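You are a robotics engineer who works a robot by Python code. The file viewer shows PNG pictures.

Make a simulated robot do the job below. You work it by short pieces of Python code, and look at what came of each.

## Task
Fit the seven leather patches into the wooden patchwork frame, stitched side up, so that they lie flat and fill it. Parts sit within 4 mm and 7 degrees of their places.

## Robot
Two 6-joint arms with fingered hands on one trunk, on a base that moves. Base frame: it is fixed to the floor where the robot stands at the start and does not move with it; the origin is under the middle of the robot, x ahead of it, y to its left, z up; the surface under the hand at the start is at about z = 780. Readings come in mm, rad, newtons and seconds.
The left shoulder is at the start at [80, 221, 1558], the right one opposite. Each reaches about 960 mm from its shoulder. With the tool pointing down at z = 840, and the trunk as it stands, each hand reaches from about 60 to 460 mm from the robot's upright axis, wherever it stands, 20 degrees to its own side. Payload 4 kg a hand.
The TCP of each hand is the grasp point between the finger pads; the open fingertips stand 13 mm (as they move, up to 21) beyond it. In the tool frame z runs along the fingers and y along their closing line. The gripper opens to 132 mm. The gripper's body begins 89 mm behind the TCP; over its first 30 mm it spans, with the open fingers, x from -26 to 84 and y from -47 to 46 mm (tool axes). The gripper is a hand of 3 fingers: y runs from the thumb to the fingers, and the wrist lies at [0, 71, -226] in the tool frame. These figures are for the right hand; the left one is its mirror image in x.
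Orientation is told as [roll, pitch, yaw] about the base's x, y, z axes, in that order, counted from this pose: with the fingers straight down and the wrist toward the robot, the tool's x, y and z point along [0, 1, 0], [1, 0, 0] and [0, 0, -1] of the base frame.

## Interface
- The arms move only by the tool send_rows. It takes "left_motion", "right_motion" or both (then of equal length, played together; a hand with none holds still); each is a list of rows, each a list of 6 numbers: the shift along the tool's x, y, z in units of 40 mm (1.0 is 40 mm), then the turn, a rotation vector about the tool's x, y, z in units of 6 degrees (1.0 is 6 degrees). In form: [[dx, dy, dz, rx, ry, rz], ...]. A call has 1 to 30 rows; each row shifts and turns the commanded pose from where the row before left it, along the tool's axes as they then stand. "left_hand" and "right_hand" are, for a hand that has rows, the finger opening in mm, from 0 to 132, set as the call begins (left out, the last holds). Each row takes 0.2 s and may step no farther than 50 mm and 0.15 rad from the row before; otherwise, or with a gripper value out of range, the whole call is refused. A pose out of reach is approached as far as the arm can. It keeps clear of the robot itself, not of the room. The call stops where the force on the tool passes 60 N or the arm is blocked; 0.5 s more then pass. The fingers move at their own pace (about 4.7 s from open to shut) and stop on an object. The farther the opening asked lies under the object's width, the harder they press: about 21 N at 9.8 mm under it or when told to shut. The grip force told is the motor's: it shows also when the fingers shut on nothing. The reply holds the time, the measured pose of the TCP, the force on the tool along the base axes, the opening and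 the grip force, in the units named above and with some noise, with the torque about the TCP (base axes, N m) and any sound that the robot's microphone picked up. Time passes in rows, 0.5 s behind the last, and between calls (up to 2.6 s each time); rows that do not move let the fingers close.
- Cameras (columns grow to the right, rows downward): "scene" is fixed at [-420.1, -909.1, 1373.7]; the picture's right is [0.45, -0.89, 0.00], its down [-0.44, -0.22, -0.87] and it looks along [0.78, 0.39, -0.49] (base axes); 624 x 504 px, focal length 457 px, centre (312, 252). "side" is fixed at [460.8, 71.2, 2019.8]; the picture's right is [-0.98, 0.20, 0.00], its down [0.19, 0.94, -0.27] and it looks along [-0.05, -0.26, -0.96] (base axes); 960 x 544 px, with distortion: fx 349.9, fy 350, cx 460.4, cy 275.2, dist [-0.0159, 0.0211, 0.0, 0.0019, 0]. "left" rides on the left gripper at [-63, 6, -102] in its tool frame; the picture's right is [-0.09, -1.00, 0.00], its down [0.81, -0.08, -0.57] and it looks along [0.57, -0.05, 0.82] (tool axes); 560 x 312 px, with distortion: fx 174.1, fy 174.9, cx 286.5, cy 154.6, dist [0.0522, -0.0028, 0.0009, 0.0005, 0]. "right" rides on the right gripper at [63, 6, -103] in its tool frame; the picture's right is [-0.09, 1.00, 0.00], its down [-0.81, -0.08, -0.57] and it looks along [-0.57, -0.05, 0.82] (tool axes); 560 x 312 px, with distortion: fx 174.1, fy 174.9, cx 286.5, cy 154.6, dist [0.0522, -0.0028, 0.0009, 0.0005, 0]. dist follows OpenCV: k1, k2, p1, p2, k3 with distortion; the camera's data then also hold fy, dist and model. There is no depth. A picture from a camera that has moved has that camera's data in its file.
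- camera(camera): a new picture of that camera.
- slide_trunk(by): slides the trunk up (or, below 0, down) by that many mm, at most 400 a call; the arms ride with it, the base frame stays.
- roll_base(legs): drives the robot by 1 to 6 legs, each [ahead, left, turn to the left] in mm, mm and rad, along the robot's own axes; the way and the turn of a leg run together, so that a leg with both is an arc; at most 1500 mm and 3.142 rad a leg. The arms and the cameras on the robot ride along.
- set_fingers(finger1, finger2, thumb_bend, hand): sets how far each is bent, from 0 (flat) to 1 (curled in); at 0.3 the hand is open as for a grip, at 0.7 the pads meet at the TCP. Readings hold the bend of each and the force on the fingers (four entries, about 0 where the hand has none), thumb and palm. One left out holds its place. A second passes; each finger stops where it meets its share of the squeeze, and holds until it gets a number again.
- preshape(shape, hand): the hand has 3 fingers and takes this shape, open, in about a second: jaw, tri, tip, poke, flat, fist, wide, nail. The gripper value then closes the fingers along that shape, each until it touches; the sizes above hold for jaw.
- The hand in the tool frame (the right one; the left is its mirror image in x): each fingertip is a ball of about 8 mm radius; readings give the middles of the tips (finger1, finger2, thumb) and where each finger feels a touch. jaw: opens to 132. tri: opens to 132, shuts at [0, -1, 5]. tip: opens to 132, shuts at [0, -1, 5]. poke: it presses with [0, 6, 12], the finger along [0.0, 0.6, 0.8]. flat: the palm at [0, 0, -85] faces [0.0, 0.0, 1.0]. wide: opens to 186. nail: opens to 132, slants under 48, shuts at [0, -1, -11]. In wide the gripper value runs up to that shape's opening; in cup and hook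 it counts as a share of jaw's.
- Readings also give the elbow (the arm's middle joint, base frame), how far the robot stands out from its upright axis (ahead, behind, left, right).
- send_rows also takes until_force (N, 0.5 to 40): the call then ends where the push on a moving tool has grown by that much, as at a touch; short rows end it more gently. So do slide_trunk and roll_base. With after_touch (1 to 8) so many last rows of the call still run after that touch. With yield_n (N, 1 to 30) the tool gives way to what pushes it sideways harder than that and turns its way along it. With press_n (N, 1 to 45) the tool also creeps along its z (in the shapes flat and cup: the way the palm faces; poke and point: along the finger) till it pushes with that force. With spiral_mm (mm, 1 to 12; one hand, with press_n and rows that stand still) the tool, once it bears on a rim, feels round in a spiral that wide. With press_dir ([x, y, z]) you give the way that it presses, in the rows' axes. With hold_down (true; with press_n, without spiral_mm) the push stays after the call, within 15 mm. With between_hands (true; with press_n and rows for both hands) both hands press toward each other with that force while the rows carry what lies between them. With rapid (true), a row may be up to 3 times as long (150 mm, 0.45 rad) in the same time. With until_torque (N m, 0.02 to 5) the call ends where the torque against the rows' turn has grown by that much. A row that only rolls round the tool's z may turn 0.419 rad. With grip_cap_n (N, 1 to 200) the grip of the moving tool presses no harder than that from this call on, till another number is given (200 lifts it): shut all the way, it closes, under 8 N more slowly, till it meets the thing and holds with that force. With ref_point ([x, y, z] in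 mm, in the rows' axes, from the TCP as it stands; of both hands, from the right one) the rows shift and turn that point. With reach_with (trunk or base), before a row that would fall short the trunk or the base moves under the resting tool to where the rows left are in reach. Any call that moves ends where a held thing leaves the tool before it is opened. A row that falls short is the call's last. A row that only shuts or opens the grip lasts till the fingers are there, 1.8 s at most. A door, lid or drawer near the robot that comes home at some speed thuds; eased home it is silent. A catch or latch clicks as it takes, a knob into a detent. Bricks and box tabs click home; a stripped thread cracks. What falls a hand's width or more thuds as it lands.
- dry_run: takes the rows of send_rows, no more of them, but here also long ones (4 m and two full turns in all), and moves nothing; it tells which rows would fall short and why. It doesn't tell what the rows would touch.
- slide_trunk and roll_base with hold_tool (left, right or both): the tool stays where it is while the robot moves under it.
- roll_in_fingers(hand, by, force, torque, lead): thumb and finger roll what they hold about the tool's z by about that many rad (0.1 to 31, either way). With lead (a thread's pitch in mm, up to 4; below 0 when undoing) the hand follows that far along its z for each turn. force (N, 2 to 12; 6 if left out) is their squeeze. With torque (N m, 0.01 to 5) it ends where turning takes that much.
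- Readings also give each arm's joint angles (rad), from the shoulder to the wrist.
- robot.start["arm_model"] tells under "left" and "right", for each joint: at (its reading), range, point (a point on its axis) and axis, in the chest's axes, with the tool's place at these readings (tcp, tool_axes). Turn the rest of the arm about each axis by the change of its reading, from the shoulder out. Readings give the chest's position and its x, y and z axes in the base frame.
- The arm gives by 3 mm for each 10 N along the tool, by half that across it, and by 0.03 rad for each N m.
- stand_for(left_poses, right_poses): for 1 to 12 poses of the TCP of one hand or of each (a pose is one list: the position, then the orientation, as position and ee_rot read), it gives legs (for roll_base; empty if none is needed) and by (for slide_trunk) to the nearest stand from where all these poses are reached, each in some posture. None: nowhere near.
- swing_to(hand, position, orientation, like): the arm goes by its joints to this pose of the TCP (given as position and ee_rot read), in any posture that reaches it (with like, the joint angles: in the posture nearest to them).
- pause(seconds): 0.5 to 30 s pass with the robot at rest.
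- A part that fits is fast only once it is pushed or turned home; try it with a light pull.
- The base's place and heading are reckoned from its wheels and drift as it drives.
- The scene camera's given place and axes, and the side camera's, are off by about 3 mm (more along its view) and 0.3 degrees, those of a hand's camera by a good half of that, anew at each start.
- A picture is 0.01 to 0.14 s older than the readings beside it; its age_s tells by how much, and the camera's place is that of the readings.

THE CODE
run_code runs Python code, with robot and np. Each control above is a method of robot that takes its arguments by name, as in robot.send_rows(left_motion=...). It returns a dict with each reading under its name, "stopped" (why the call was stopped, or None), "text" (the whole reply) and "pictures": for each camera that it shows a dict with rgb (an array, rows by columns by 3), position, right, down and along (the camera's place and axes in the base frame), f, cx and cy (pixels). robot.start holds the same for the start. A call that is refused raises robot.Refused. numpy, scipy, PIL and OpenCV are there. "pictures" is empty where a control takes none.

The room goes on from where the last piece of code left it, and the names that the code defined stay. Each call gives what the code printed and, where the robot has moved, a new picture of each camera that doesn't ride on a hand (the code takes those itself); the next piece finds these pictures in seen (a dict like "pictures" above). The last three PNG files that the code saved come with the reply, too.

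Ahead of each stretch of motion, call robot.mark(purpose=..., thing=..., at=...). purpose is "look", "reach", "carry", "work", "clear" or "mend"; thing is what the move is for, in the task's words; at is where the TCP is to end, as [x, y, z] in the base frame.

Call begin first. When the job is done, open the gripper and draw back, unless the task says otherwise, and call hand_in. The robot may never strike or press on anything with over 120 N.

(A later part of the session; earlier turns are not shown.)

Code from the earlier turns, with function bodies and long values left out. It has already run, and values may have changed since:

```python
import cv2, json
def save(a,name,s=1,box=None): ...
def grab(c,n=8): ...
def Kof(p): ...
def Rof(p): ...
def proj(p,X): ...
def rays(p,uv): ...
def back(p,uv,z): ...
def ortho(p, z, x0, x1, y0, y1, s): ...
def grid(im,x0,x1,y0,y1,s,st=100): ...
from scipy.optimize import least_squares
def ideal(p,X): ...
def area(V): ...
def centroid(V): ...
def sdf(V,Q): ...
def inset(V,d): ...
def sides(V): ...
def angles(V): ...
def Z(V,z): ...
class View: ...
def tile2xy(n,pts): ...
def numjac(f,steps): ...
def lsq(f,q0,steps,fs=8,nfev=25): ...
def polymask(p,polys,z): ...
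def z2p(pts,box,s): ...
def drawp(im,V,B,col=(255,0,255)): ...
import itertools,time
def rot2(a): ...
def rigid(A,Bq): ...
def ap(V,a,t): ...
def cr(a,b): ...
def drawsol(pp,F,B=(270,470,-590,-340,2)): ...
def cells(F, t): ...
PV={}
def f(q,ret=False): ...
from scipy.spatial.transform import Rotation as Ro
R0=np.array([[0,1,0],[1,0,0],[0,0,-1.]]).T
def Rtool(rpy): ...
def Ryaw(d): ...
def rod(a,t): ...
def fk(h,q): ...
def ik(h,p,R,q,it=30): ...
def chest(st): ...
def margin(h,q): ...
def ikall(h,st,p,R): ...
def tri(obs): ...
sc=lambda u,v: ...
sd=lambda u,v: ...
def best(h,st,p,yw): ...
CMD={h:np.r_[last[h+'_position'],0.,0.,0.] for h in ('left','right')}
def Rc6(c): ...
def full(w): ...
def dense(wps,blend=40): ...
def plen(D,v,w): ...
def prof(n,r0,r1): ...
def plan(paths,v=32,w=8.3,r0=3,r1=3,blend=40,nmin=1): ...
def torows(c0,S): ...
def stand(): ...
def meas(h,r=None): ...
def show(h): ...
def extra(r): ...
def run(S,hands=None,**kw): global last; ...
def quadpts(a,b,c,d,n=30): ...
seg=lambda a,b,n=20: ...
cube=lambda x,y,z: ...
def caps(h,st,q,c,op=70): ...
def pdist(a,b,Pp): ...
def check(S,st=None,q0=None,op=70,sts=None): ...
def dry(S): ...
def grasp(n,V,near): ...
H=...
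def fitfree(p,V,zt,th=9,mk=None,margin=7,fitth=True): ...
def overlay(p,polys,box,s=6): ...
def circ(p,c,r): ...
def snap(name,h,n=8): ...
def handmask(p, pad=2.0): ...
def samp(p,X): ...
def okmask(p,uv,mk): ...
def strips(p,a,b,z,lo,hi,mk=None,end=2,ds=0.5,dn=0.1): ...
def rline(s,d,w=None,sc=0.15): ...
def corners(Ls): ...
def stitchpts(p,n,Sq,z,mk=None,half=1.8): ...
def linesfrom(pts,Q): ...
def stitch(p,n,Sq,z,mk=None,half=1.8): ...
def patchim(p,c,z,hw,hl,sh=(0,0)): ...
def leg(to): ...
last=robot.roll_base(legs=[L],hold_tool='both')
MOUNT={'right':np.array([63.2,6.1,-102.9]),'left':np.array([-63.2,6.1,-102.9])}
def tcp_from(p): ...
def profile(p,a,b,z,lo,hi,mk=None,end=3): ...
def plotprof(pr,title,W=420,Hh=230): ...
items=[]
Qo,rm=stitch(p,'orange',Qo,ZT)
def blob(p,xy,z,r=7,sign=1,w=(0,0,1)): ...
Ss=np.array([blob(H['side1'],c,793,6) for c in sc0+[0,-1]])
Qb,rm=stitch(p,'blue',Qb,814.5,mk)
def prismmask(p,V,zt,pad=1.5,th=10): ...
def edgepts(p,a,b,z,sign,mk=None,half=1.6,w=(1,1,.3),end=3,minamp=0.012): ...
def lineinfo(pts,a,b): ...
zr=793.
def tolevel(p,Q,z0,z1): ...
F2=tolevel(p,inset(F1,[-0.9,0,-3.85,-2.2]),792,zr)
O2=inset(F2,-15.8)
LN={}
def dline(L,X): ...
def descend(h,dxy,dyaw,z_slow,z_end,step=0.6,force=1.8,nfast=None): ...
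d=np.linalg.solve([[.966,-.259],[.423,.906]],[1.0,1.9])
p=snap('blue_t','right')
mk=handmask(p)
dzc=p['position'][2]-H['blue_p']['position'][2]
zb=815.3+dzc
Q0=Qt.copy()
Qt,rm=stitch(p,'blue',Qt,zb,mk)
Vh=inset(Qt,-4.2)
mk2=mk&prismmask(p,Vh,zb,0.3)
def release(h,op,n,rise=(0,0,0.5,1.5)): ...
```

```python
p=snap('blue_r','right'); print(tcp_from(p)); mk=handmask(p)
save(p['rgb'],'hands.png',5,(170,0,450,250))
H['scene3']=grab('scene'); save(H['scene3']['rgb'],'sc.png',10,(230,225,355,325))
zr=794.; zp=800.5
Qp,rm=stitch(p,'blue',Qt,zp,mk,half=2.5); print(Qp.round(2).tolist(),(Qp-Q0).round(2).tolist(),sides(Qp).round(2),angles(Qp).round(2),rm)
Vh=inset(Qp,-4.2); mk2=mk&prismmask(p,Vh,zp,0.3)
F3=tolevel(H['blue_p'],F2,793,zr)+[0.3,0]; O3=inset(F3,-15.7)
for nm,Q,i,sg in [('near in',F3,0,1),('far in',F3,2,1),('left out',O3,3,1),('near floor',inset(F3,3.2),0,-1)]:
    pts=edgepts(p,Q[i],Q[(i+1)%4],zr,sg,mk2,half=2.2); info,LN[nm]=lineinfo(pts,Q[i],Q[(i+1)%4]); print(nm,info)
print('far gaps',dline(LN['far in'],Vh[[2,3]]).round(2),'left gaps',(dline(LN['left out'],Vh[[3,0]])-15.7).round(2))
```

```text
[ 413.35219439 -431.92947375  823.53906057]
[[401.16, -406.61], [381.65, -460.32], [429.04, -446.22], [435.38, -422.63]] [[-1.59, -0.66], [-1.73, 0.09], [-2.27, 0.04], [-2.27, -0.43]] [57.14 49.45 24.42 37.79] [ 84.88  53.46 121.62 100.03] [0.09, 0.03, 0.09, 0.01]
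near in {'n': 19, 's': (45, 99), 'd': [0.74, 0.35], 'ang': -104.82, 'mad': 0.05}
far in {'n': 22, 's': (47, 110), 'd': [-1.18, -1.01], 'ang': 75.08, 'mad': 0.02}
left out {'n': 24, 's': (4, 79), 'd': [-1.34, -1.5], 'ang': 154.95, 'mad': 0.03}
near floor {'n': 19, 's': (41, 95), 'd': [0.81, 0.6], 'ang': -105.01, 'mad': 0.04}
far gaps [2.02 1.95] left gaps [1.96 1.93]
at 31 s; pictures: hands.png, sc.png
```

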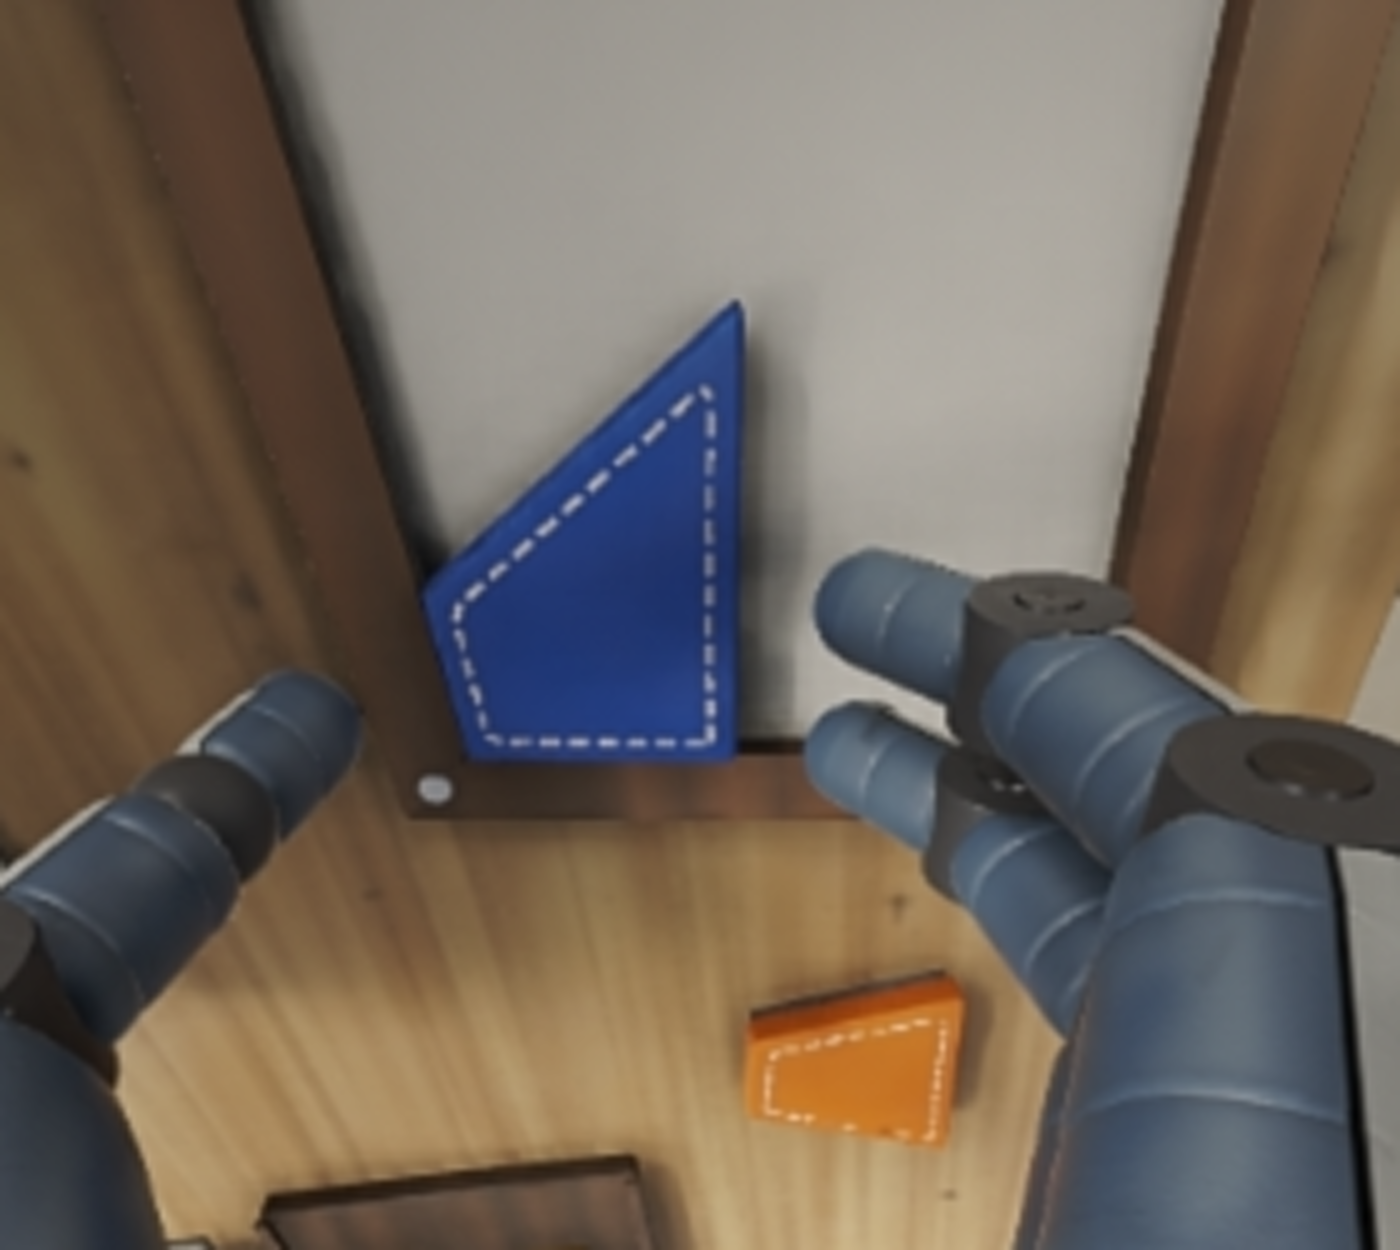

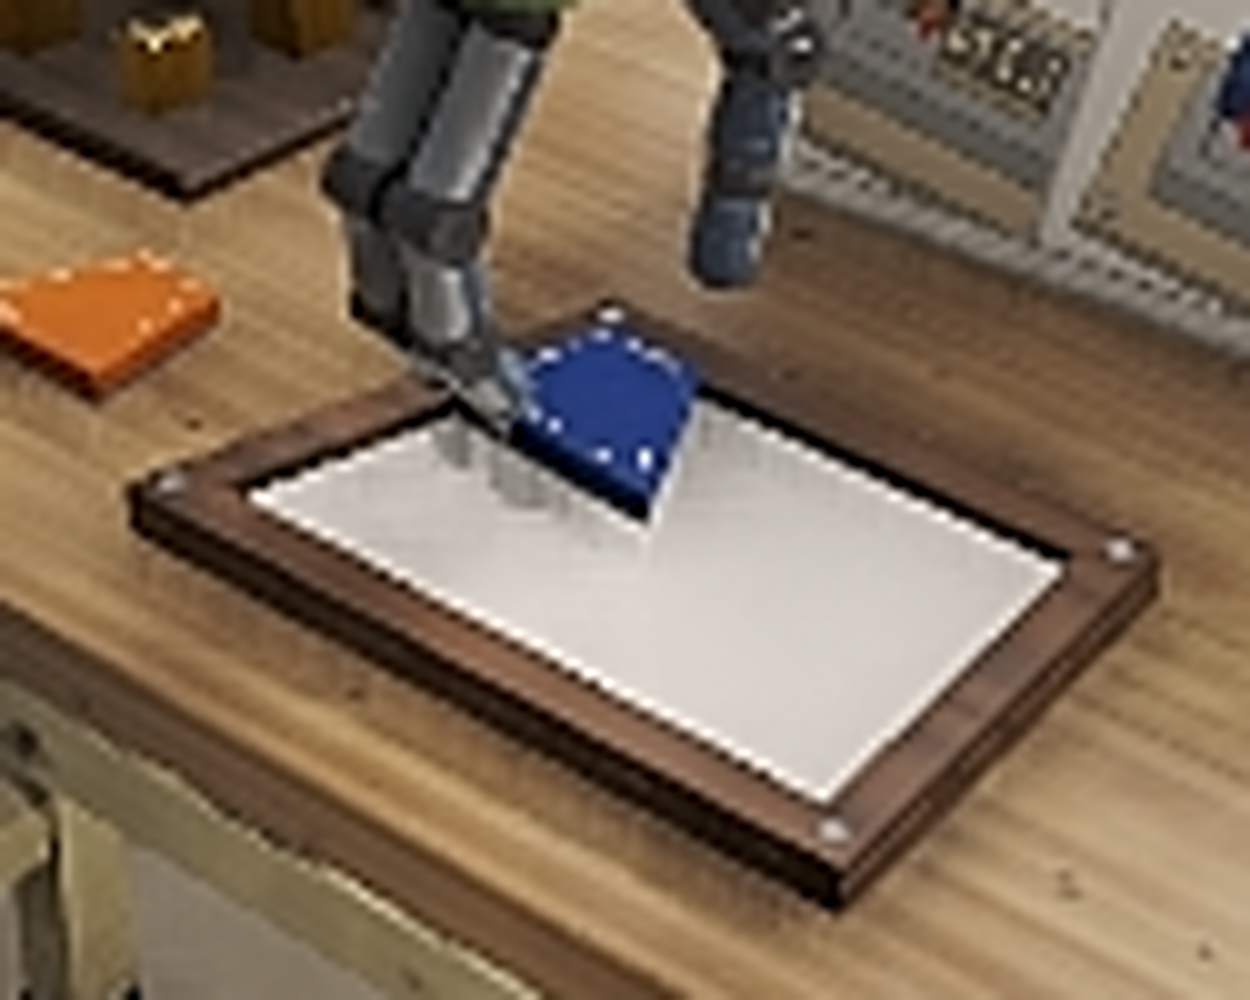

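```python
Qo2,rm=stitch(p,'orange',Qo,793,mk,half=3); print(Qo2.round(1).tolist(),Qo.round(1).tolist())
Qo3,rm=stitch(H['blue_m2'],'orange',Qo,793,handmask(H['blue_m2']),half=3); print(Qo3.round(1).tolist())
Vo=inset((Qo+Qo2)/2,-4.2); g,yw,w,m=grasp('orange',Vo,163); print(g,yw,w,m, grasp('orange',PV['orange']+[-2.5,-1],163))
g=g+[0,1.2]; yw=163.
robot.mark(purpose='reach',thing='orange leather patch',at=[float(g[0]),float(g[1]),796.5])
S=plan({'right':[(411,-410,832,161),(g[0],g[1],832,yw),(g[0],g[1],796.7,yw)]},v=24,blend=18,r1=5,r0=2); check(S)
run(S)
```

```text
[[391.9, -264.5], [378.9, -308.6], [419.8, -312.5], [427.0, -291.1]] [[392.5, -263.0], [379.4, -307.0], [420.3, -311.5], [427.8, -289.1]]
[[392.3, -262.9], [378.5, -305.8], [418.1, -309.8], [425.5, -290.1]]
[ 404.89333977 -293.00994896] 163.55278868095922 49.30005258006895 9 (array([ 400.94244423, -289.33400035]), np.float64(162.71931917856853), np.float64(48.24512015043222), 9)
right rows 11 joint margin (0.64, 0, 7) max dq 0.07 clear {}
arm-arm (111, 'upper', 'wrist', 6)
right t 33.4 stop None cmd [ 404.9 -291.8  796.7  163.     0.     0. ] meas [ 406.1  -294.9   797.3   162.95   -0.1     0.27] F [0.2, -0.5, 0.2] open 63.8 gf 0.1 [0.0, 0.0, 0.0, 0.0, 0.0, 0.1] tips [[12.0, 39.6, 4.5], [-11.8, 39.8, 5.0], [0.2, -40.5, 4.5]] q [-1.227, -0.065, 0.0, 1.267, -0.757, -1.089, -1.567]
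at 33 s; pictures: scene, side
```

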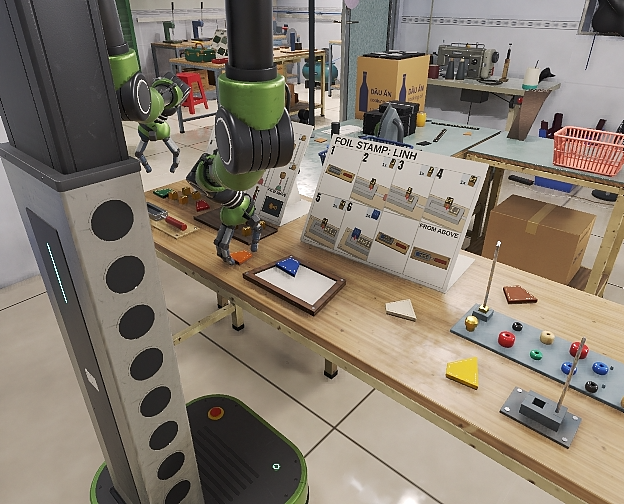

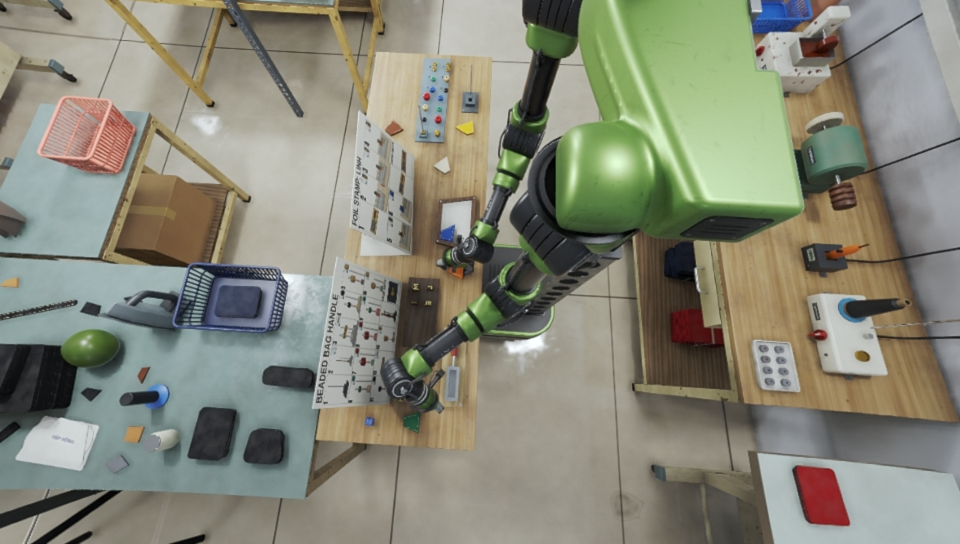

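```python
p=snap('orange_g','right'); mk=handmask(p); tc=tcp_from(p); print(tc)
Q,rm=stitch(p,'orange',(Qo+Qo2)/2,793,mk,half=3); print(Q.round(2).tolist(),sides(Q).round(2),angles(Q).round(2),rm)
QG={'orange':Q}
g2,yw2,w,m=grasp('orange',inset(Q,-4.2),163); print(g2-tc[:2],yw2-meas('right')[3],w,m)
save(overlay(p,[(Z(Q,793),(255,0,255))],(190,40,400,200),6),'hands.png')
```

```text
[ 406.27847224 -293.2410639   797.38728811]
[[392.64, -260.53], [379.25, -305.8], [419.52, -310.09], [427.45, -288.54]] [47.21 40.49 22.96 44.69] [ 67.65  79.61 104.14 108.6 ] [0.07, 0.04, 0.07, 0.12]
[-1.28887353  2.56235243] 0.5780214937612982 49.1856338009596 9
at 33 s; pictures: hands.png
```

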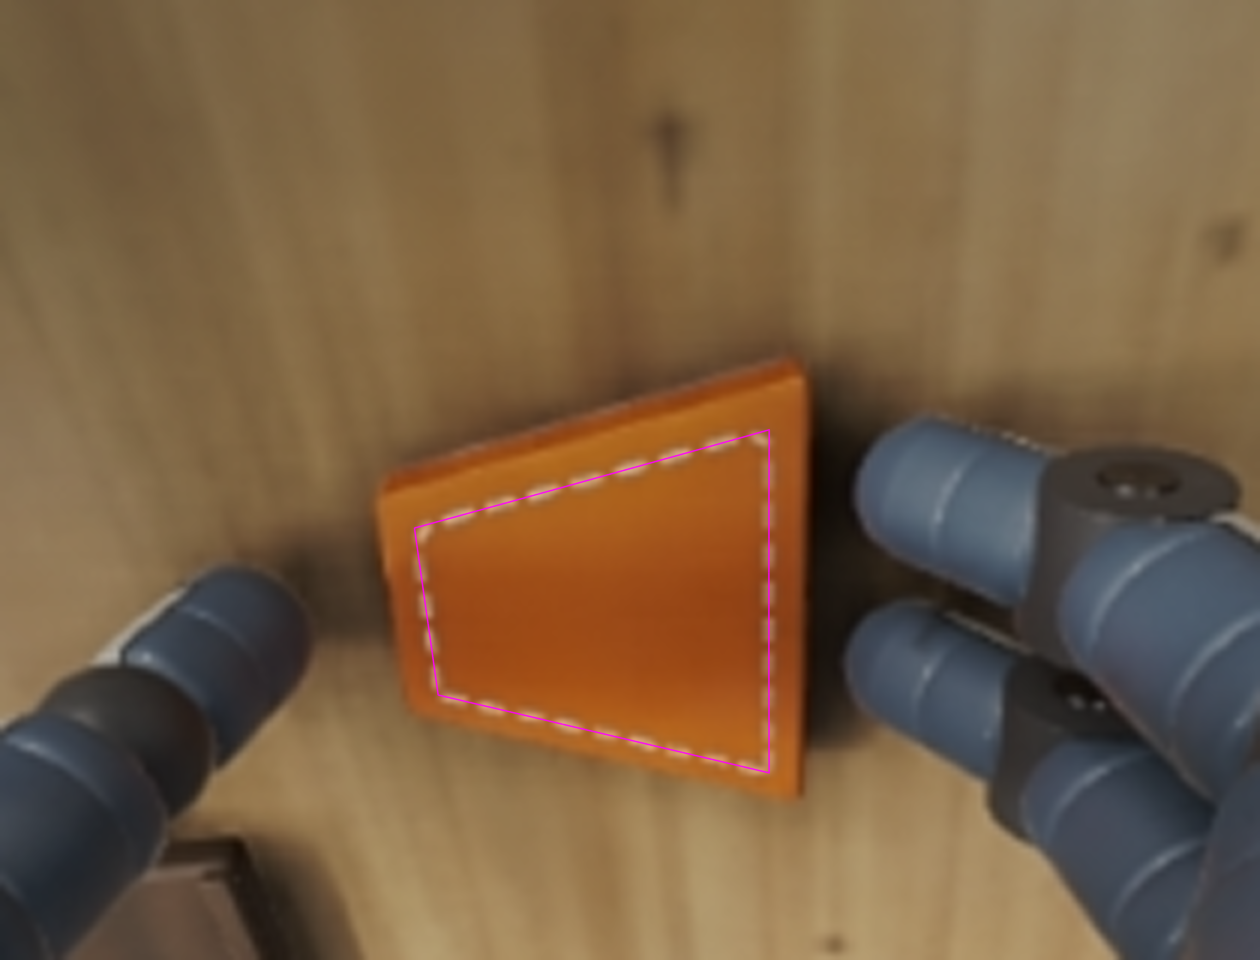

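```python
def grip(h,op,d=(0,0,0,0),n=4):
    c0=CMD[h].copy(); d=full(d)
    return run({h:np.array([c0+d*u for u in [0.6]+[1]*(n-1)])},{h:op},grip_cap_n=8)
Fs=inset(Ss,7.8); Fc=Fs+((F3[[0,3]]-Fs[[0,3]]).mean(0)+[-0.3,-0.6]); print(Fc.round(1),F3.round(1))
grip('right',38,(-1.4,2.3,-0.7,0.5))
print(last.get('right_touch'))
p=snap('orange_c','right')
if last['right_finger_force']>5 and last['right_opening']>42:
    Vo=inset(Q,-4.2); Fg=inset(Fc,1.7)
    a=np.arctan2(*(Fg[1]-Fg[0])[::-1])-np.arctan2(*(Vo[1]-Vo[0])[::-1]); t=Fg[1]-rot2(a)@Vo[1]
    c=CMD['right'].copy(); t_=ap(c[:2],a,t); ywt=c[3]+np.degrees(a); print(t_,ywt)
    robot.mark(purpose='carry',thing='orange leather patch',at=[float(t_[0]),float(t_[1]),808.0])
    S=plan({'right':[(c[0],c[1],836,c[3]),(t_[0],t_[1],836,ywt),(t_[0],t_[1],815,ywt)]},v=28,blend=25,r1=4); check(S)
    run(S)
```

```text
[[ 341.4 -370.9]
 [ 291.2 -555. ]
 [ 404.9 -564.5]
 [ 443.3 -418.8]] [[ 341.4 -370.2]
 [ 292.1 -551.2]
 [ 406.3 -560.7]
 [ 443.9 -418.3]]
right t 34.5 stop None cmd [ 403.5 -289.5  796.   163.5    0.     0. ] meas [ 403.5  -291.6   795.9   163.47   -0.18    0.41] F [-0.1, -0.1, 0.8] open 47.4 gf 8.2 [3.3, 3.4, 0.0, 0.0, 6.5, 0.0] tips [[12.5, 30.9, 5.3], [-11.8, 30.9, 4.6], [0.1, -32.9, 4.1]] q [-1.234, -0.061, 0.0, 1.26, -0.757, -1.086, -1.567]
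[[10.7, 25.5, 4.8], [-12.0, 24.6, 5.1], [0.4, -25.2, 4.9]]
[ 322.68736453 -532.94106589] 164.73730299140166
right rows 15 joint margin (0.52, 1, 12) max dq 0.14 clear {}
arm-arm (107, 'upper', 'wrist', 2)
right t 38.0 stop None cmd [ 322.7 -532.9  815.   164.7    0.     0. ] meas [ 321.7  -536.7   814.2   164.5    -0.12    0.21] F [-0.2, 0.4, -0.7] open 47.0 gf 7.5 [3.3, 3.3, 0.0, 0.0, 6.5, 0.1] tips [[12.5, 30.9, 5.3], [-11.8, 30.9, 4.6], [0.1, -32.9, 4.1]] q [-0.435, -0.613, 0.0, 1.712, -0.571, -0.522, -2.297]
at 38 s; pictures: scene, side
```

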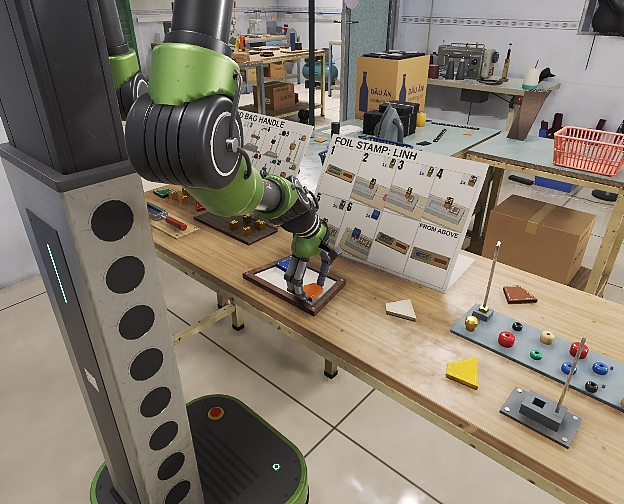

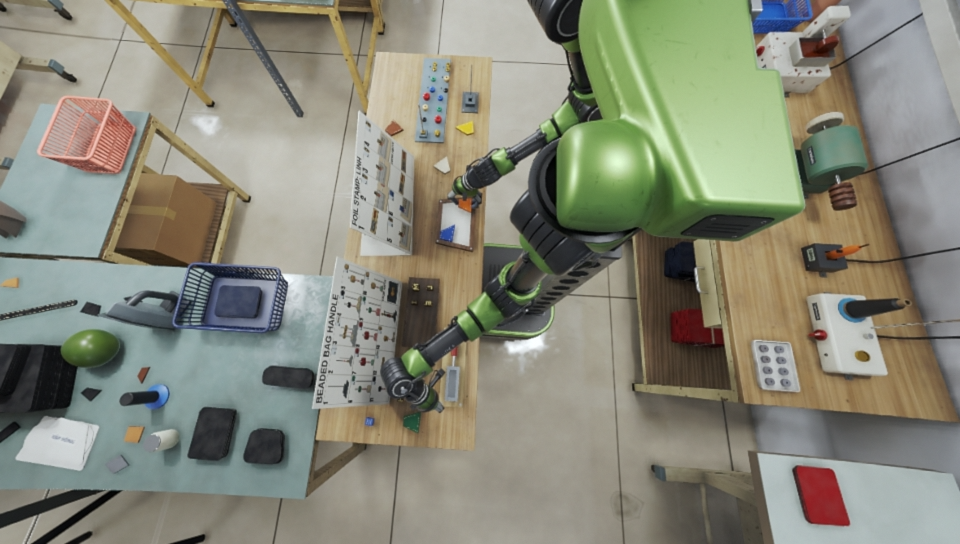

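```python
p=snap('orange_p','right'); print(tcp_from(p),last.get('right_touch')); save(p['rgb'],'hands.png',3)
B=(260,480,-600,-340,5); o=ortho(p,794,*B); o=np.clip(255*(o/255.)**0.7,0,255).astype(np.uint8); drawp(o,Fc,B); drawp(o,inset(Fc,-15.7),B); save(o,'o2.png')
```

```text
[ 323.69092751 -536.84529199  814.79302726] [[11.6, 25.0, 5.6], [-12.1, 24.7, 4.7], [-0.1, -25.3, 4.9]]
at 38 s; pictures: hands.png, o2.png
```

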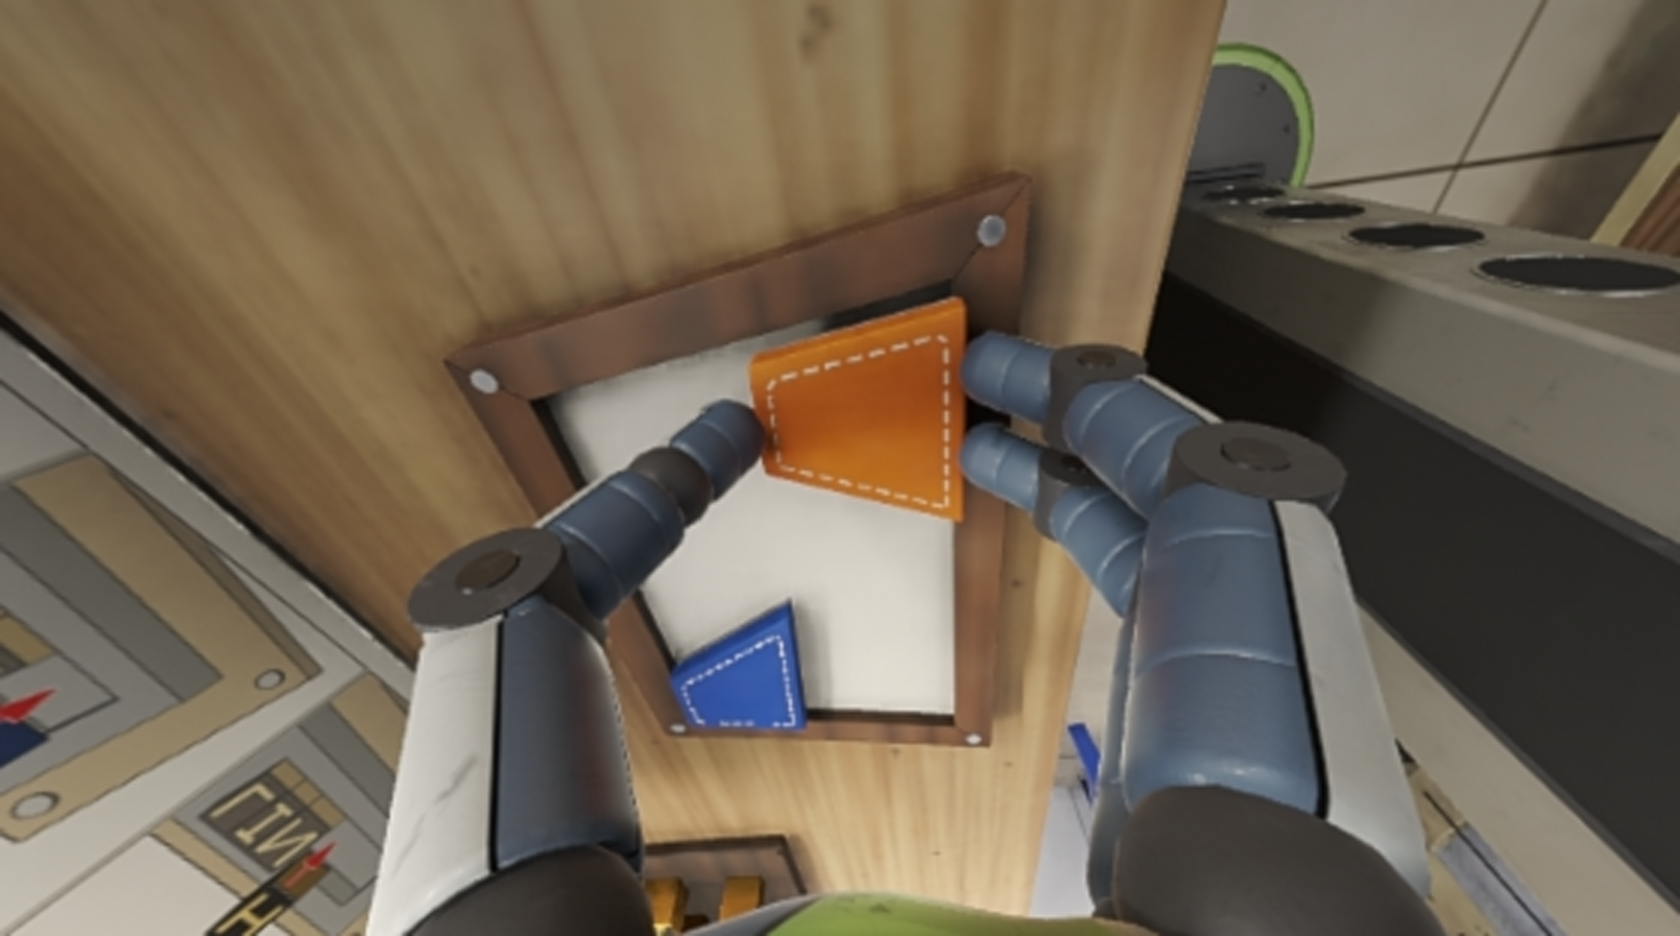

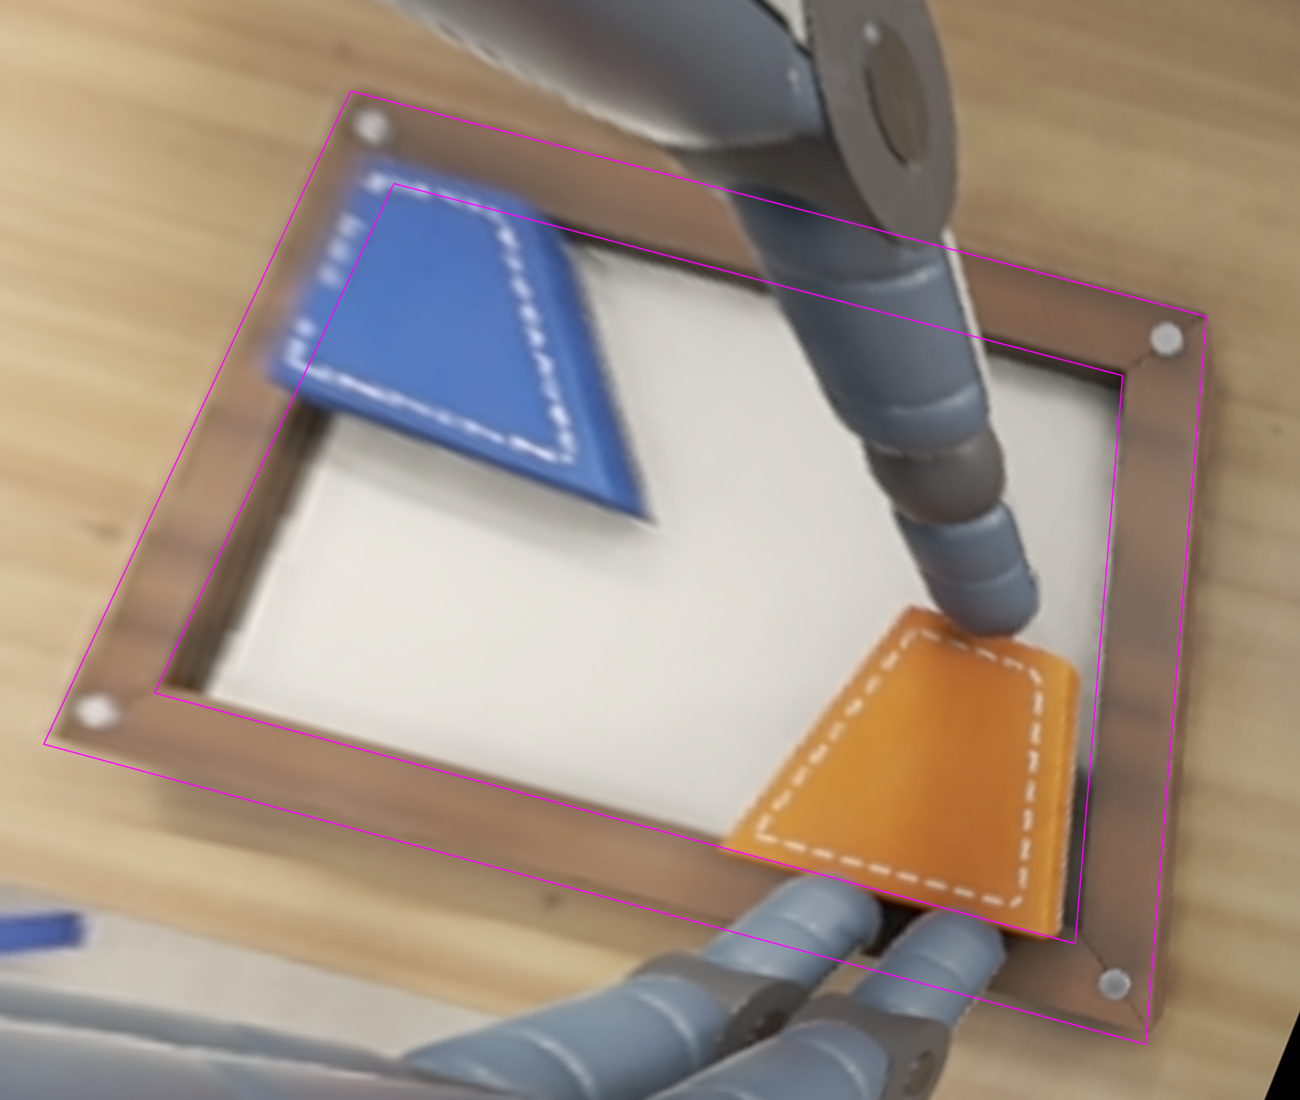

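```python
ZR=794.; DS=4.2
def nrm(p,X):
    Xc=(np.asarray(X,float)-p['position'])@Rof(p).T; return Xc/Xc[:,2:]
OB={}   # picture -> list of (kind, key, index, normalised rays)
PAR={'F':Fc.ravel().copy(),'wr':np.array([15.7]),'df':np.array([5.5]),'scr':np.array([7.85,0.5]),'zp':np.array([800.3]),'zt':np.array([792.8]),'mrot_right':np.zeros(3),'mrot_left':np.zeros(3),'mpos_right':np.zeros(3),'mpos_left':np.zeros(3)}
def campose(k,P_):
    p=H[k]; h=p['hand']; d=P_['cam_'+k]; R=Rof(p)
    R2=cv2.Rodrigues((d[3:]+P_['mrot_'+h])*1e-2)[0]@R; C=p['position']+d[:3]+Rtool(p['rot'])@P_['mpos_'+h]
    if p.get('stand') : 
        s=P_['st_'+p['stand']]; Rz=Ro.from_rotvec(s[3:]*1e-2).as_matrix(); o=np.array([370,-470,794.]); C=o+Rz@(C-o)+s[:3]; R2=R2@Rz.T
    return C,R2
def adj(k):
    C,R=campose(k,PAR); q=dict(H[k]); 
    Rt=R.T@Rof(H[k])@Rtool(H[k]['rot']); q.update(position=C,right=R[0],down=R[1],along=R[2],tcp=C-Rt@(MOUNT[q['hand']]),rot=Ro.from_matrix(Rt@R0.T).as_euler('xyz')); return q
def state3(key,P_):
    n,st_=key.split(':'); Sq=P_['shape_'+n].reshape(4,2); s=P_[key]; W=Sq@rot2(s[2]*1e-2).T
    if len(s)==3: z=np.full(4,P_['zp'][0] if st_.startswith('in') else P_['zt'][0])
    else: z=s[3]+W@s[4:6]*1e-2
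    return np.c_[W+s[:2],z]
def geom(kind,key,P_):
    F=P_['F'].reshape(4,2)
    if kind=='in': return Z(F,ZR)
    if kind=='out': return Z(inset(F,-P_['wr'][0]),ZR)
    if kind=='floor': return Z(F,ZR-P_['df'][0])
    if kind=='screw': return Z(inset(F,-P_['scr'][0]),ZR+P_['scr'][1])
    return state3(key,P_)
PRI={}
def resid(P_,pics,detail=False):
    out=[];cache={};det={}
    for k in pics:
        C,R=campose(k,P_)
        for kind,key,i,r in OB[k]:
            if (kind,key) not in cache: cache[kind,key]=geom(kind,key,P_)
            X=(cache[kind,key]-C)@R.T
            if kind=='screw': e=(X[i,:2]/X[i,2]-r[0,:2])*174; w=1/0.15
            else:
                a,b=X[i],X[(i+1)%4]; n=np.array([a[1]*b[2]-a[2]*b[1],a[2]*b[0]-a[0]*b[2],a[0]*b[1]-a[1]*b[0]]); e=r@n/np.hypot(n[0],n[1])*174
                w=min(1,np.sqrt(6/len(r)))/(0.15 if kind=='st' else 0.3)
            out.append(e*w); det[k,kind,key,i]=e
    if detail: return det
    for k in pics: out.append(P_['cam_'+k]/[.8,.8,.6,.1,.1,.1])
    for h in ('left','right'): out+=[P_['mrot_'+h]/0.3,P_['mpos_'+h]/1.8]
    for k,v in P_.items():
        if k.startswith('shape_'): out.append((v-PRI[k])/5)
        elif k.startswith('st_'): out.append(v/[6,6,.7,.1,.1,1])
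        elif ':' in k and len(v)==6: out.append(v[4:6]/1.0)
    F=P_['F'].reshape(4,2); an=angles(F); out.append(np.array([an[0]-an[1],an[0]+an[3]-180])/0.1)
    return np.concatenate(out)
def solve(pics,free,verbose=True):
    sz=[len(PAR[k]) for k in free]; ix=np.cumsum([0]+sz)
    def up(x): 
        P_=dict(PAR); P_.update({k:x[ix[i]:ix[i+1]] for i,k in enumerate(free)}); return P_
    r=least_squares(lambda x:resid(up(x),pics),np.concatenate([PAR[k] for k in free]),loss='soft_l1',f_scale=0.7,max_nfev=40,x_scale=1.0)
    PAR.update({k:v.copy() for k,v in up(r.x).items()}); sd=np.sqrt(np.diag(np.linalg.pinv(r.jac.T@r.jac)))
    if verbose: print('cost',round(r.cost,1),len(r.fun))
    return {k:sd[ix[i]:ix[i+1]] for i,k in enumerate(free)}
def newstate(key,Q,z=None):
    n=key.split(':')[0]
    if 'shape_'+n not in PAR: PAR['shape_'+n]=(Q-Q.mean(0)).ravel(); PRI['shape_'+n]=PAR['shape_'+n].copy()
    a,t=rigid(PAR['shape_'+n].reshape(4,2),Q); PAR[key]=np.r_[t,a*100] if z is None else np.r_[t,a*100,z,0,0]
def clean(pts,a,b,tol=0.35):
    if len(pts)<4: return pts[:0]
    e=(b-a)/np.linalg.norm(b-a); nn=np.array([e[1],-e[0]]); s=(pts-a)@e; d=(pts-a)@nn; c=rline(s,d); return pts[np.abs(d-np.polyval(c,s))<tol]
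def observe(k,states,frame=True,half=1.6,skip=()):
    PAR.setdefault('cam_'+k,np.zeros(6)); p=adj(k); mk=handmask(p); obs=[]; H[k]['states']=states; H[k]['frame']=frame; H[k]['skip']=skip
    X3={s:state3(s,PAR) for s in states}; pm={s:prismmask(p,inset(X[:,:2],-DS),X[:,2].mean(),0.8,12) for s,X in X3.items()}
    for s,X in X3.items():
        m=handmask(p,0.7); z=X[:,2].mean()
        for s2 in states:
            if X3[s2][:,2].mean()>z+2: m=m&pm[s2]
        for i,pts in enumerate(stitchpts(p,s.split(':')[0],X[:,:2],z,m,half)):
            pts=clean(pts,X[i,:2],X[(i+1)%4,:2],0.6)
            if len(pts)>=6 and (s,i) not in skip: obs.append(('st',s,i,nrm(p,Z(pts[::2],z))))
    if frame:
        for s in states: mk=mk&pm[s]
        F=PAR['F'].reshape(4,2); C=p['position']
        for i in range(4):
            e=F[(i+1)%4]-F[i]; e/=np.linalg.norm(e); tau=(C[:2]-F[i])@[e[1],-e[0]]/(C[2]-ZR); tauo=tau-PAR['wr'][0]/(C[2]-ZR); js=[]
            if tau<-0.25: js.append(('in',1))
            if tau<-0.45: js.append(('floor',-1))
            if tau>0.02: js.append(('in',-1))
            if tauo<-0.3: js.append(('out',1))
            for kind,sg in js:
                X=geom(kind,None,PAR); a,b=X[i,:2],X[(i+1)%4,:2]
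                pts=clean(edgepts(p,a,b,X[0,2],sg,mk,half=half,minamp=0.025 if sg>0 else 0.07),a,b)
                if len(pts)>=4 and (kind,i) not in skip: obs.append((kind,None,i,nrm(p,Z(pts,X[0,2]))))
        X=geom('screw',None,PAR)
        for i in range(4):
            if ('screw',i) not in skip and okmask(p,proj(p,X[i]+4.2*np.array([[1,0,0],[0,1,0],[-1,0,0],[0,-1,0],[.7,.7,0],[-.7,.7,0],[.7,-.7,0],[-.7,-.7,0]])),mk).all():
                obs.append(('screw',None,i,nrm(p,[np.r_[blob(p,X[i,:2],X[i,2],5),X[i,2]]])))
    OB[k]=obs
def report(k):
    print(k,PAR['cam_'+k].round(2),' | '.join(f"{kk[2] or kk[1]}{kk[3]}:{e.mean():.2f}/{e.std():.2f}" for kk,e in resid(PAR,[k],True).items()))
def outline(key): return inset(state3(key,PAR)[:,:2],-DS)
def gap(V,W,j):  # distance of points V outside edge j of polygon W
    e=W[(j+1)%4]-W[j]; e=e/np.linalg.norm(e); return (V-W[j])@np.array([e[1],-e[0]])
def viz(k,s=3):
    p=adj(k); a=cv2.resize(p['rgb'],None,fx=s,fy=s,interpolation=cv2.INTER_CUBIC)
    for kind,key,i,r in OB[k]:
        for uv in (proj(p,p['position']+100*r@Rof(p))+.5)*s-.5: cv2.circle(a,tuple(int(x) for x in np.round(uv)),1,{'st':(0,255,255),'in':(0,255,0),'out':(255,255,0),'floor':(255,0,255),'screw':(255,0,0)}[kind],-1)
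    return a
for k in ('blue_h','blue_g','right0'): H[k]['stand']='0'
PAR['st_0']=np.array([-1.4,-2.1,0,0,0,0.])
newstate('blue:tab',items[0][2]+[-1.4,-2.1]); newstate('blue:in',Qp+[0.5,0.5]); newstate('blue:h1',tolevel(H['blue_p'],Qb,814.5,815.3),815.3); newstate('blue:h2',Q0,805.7)
newstate('orange:tab',QG['orange'])
zo=793+18.6; Qh=back(p,proj(H['orange_c'],Z(QG['orange'],793)),zo)[:,:2]; Qh,rm=stitch(p,'orange',Qh,zo,handmask(p,.7)); newstate('orange:h1',Qh,zo)
SET={'blue_h':(['blue:tab'],False),'blue_g':(['blue:tab'],False),'right0':(['blue:tab','orange:tab'],False),'blue_p':(['blue:h1','orange:tab'],True),'blue_t':(['blue:h2'],True),'blue_r':(['blue:in','orange:tab'],True),'orange_g':(['orange:tab'],False),'orange_p':(['orange:h1','blue:in'],True)}
t0=time.time()
for half in (2.2,1.2):
    for k,(s_,fr) in SET.items(): observe(k,s_,fr,half)
    SD=solve(list(OB),list(PAR))
print(time.time()-t0)
for k in OB: report(k)
for k in PAR:
    if not k.startswith('cam_'): print(k,PAR[k].round(2),SD[k].round(2))
F=PAR['F'].reshape(4,2); print(sides(F),angles(F))
print('blue gaps',-gap(outline('blue:in')[[2,3]],F,2),-gap(outline('blue:in')[[3,0]],F,3),sides(outline('blue:in')),angles(outline('blue:in')))
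print('blue before release',-gap(outline('blue:h2')[[2,3]],F,2),-gap(outline('blue:h2')[[3,0]],F,3))
print('orange gaps',-gap(outline('orange:h1')[[0,1]],F,0),-gap(outline('orange:h1')[[1,2]],F,1),sides(outline('orange:h1')),angles(outline('orange:h1')))
save(viz('orange_p'),'o.png')
```

```text
cost 107.6 1346
cost 118.1 1410
5.923710346221924
blue_h [-0.51  0.24  0.56  0.   -0.   -0.01] blue:tab0:-0.02/0.15 | blue:tab1:0.01/0.08 | blue:tab2:-0.05/0.17 | blue:tab3:0.01/0.02
blue_g [ 0.45 -0.3  -1.95 -0.01  0.    0.01] blue:tab0:-0.02/0.17 | blue:tab1:0.00/0.09 | blue:tab2:0.01/0.15 | blue:tab3:0.00/0.02
right0 [ 0.06  0.02 -0.03 -0.   -0.    0.  ] blue:tab0:0.01/0.20 | blue:tab1:0.00/0.09 | blue:tab2:0.00/0.19 | blue:tab3:-0.01/0.21 | orange:tab0:0.01/0.20 | orange:tab3:-0.00/0.13
blue_p [ 0.18 -0.11 -0.68  0.01  0.07 -0.15] blue:h10:-0.00/0.07 | blue:h11:0.01/0.09 | blue:h12:0.00/0.11 | blue:h13:0.00/0.03 | orange:tab0:0.07/0.13 | orange:tab1:-0.07/0.15 | orange:tab2:0.03/0.05 | orange:tab3:-0.18/0.25 | in0:-0.05/0.08 | floor0:-0.01/0.07 | out0:0.03/0.15 | in2:0.03/0.13
blue_t [-0.46  0.16  0.08  0.02 -0.03  0.03] blue:h20:0.00/0.03 | blue:h21:0.00/0.07 | blue:h22:0.01/0.11 | blue:h23:0.00/0.01 | in0:-0.01/0.09 | floor0:-0.00/0.07 | out0:0.01/0.21 | in2:0.01/0.09 | out3:0.00/0.09
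blue_r [ 0.62 -0.39  0.03  0.21  0.06  0.02] blue:in0:-0.01/0.29 | blue:in1:-0.04/0.10 | blue:in2:-0.05/0.14 | blue:in3:-0.03/0.04 | orange:tab0:-0.02/0.18 | orange:tab1:0.01/0.16 | orange:tab2:0.01/0.05 | orange:tab3:0.01/0.09 | in0:-0.06/0.08 | floor0:0.01/0.08 | out0:0.17/0.12 | in2:0.11/0.06 | out3:-0.07/0.05 | screw3:-0.12/0.07
orange_g [ 0.13 -0.16  0.06 -0.01 -0.01  0.04] orange:tab0:-0.03/0.15 | orange:tab1:0.02/0.09 | orange:tab2:-0.03/0.15 | orange:tab3:0.04/0.15
orange_p [-0.58  0.79  0.43 -0.26 -0.1  -0.  ] orange:h10:-0.00/0.02 | orange:h11:-0.00/0.12 | orange:h12:-0.01/0.13 | orange:h13:0.00/0.14 | blue:in0:0.11/0.19 | blue:in1:0.04/0.14 | blue:in2:0.15/0.19 | blue:in3:0.04/0.19 | in1:-0.06/0.13 | in2:0.05/0.17 | floor2:-0.00/0.17 | out2:-0.24/0.06 | in3:0.05/0.07 | floor3:-0.01/0.12 | out3:0.02/0.10 | screw0:0.17/0.13 | screw1:0.05/0.00 | screw2:0.03/0.04
F [ 340.23 -371.19  291.8  -555.65  404.58 -564.4   442.89 -418.93] [1.07 1.05 1.18 1.1  0.92 0.93 0.82 0.83]
wr [15.67] [0.11]
df [5.66] [0.11]
scr [7.74 0.86] [0.11 0.18]
zp [799.64] [0.26]
zt [790.6] [0.86]
mrot_right [ 0.01 -0.04  0.27] [0.18 0.23 0.34]
mrot_left [-0. -0.  0.] [0.3 0.3 0.3]
mpos_right [ 0.14  0.58 -0.03] [0.71 0.83 0.79]
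mpos_left [0. 0. 0.] [1.8 1.8 1.8]
st_0 [ 2.73 -1.58 -0.15 -0.01  0.    0.68] [2.2  1.69 0.71 0.1  0.1  0.92]
shape_blue [-14.26  26.05 -26.85 -30.15  18.74 -10.28  22.36  14.37] [3.3  2.77 3.53 3.34 2.64 2.94 2.77 3.11]
blue:tab [ 425.48 -146.62    0.94] [3.14 3.06 8.31]
blue:in [ 412.21 -433.59  -12.14] [2.64 2.63 8.26]
blue:h1 [ 411.58 -434.25  -12.06  814.85   -0.39    0.67] [2.64 2.64 8.26 0.5  0.95 0.75]
blue:h2 [ 412.56 -433.5   -12.03  806.02   -0.21    0.1 ] [2.64 2.63 8.26 0.48 0.85 0.69]
shape_orange [-12.34  31.41 -26.08 -14.84  15.25 -19.33  23.16   2.77] [3.76 2.78 2.87 3.45 3.08 2.87 2.55 3.26]
orange:tab [ 404.75 -289.96    0.62] [2.75 2.84 8.94]
orange:h1 [ 323.1  -534.34    2.18  809.25   -0.04    0.12] [2.76 2.75 8.94 0.88 0.81 0.6 ]
[190.71266596 113.11785846 150.42441989 113.21905846] [ 79.7683581   79.72488283 100.3188701  100.18788898]
blue gaps [1.79393415 1.49567464] [1.43571313 1.6844529 ] [70.44718876 60.34090353 30.81358895 46.58900315] [ 84.95033249  53.82231863 121.89996686  99.32738202]
blue before release [1.46628892 1.20143489] [1.17831733 1.4775662 ]
orange gaps [ 0.22829607 -0.37767407] [2.16515713 1.71346683] [59.55070249 49.92048405 29.77158361 54.86736814] [ 67.64989071  79.66027854 103.48938044 109.20045031]
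at 38 s; pictures: o.png
```

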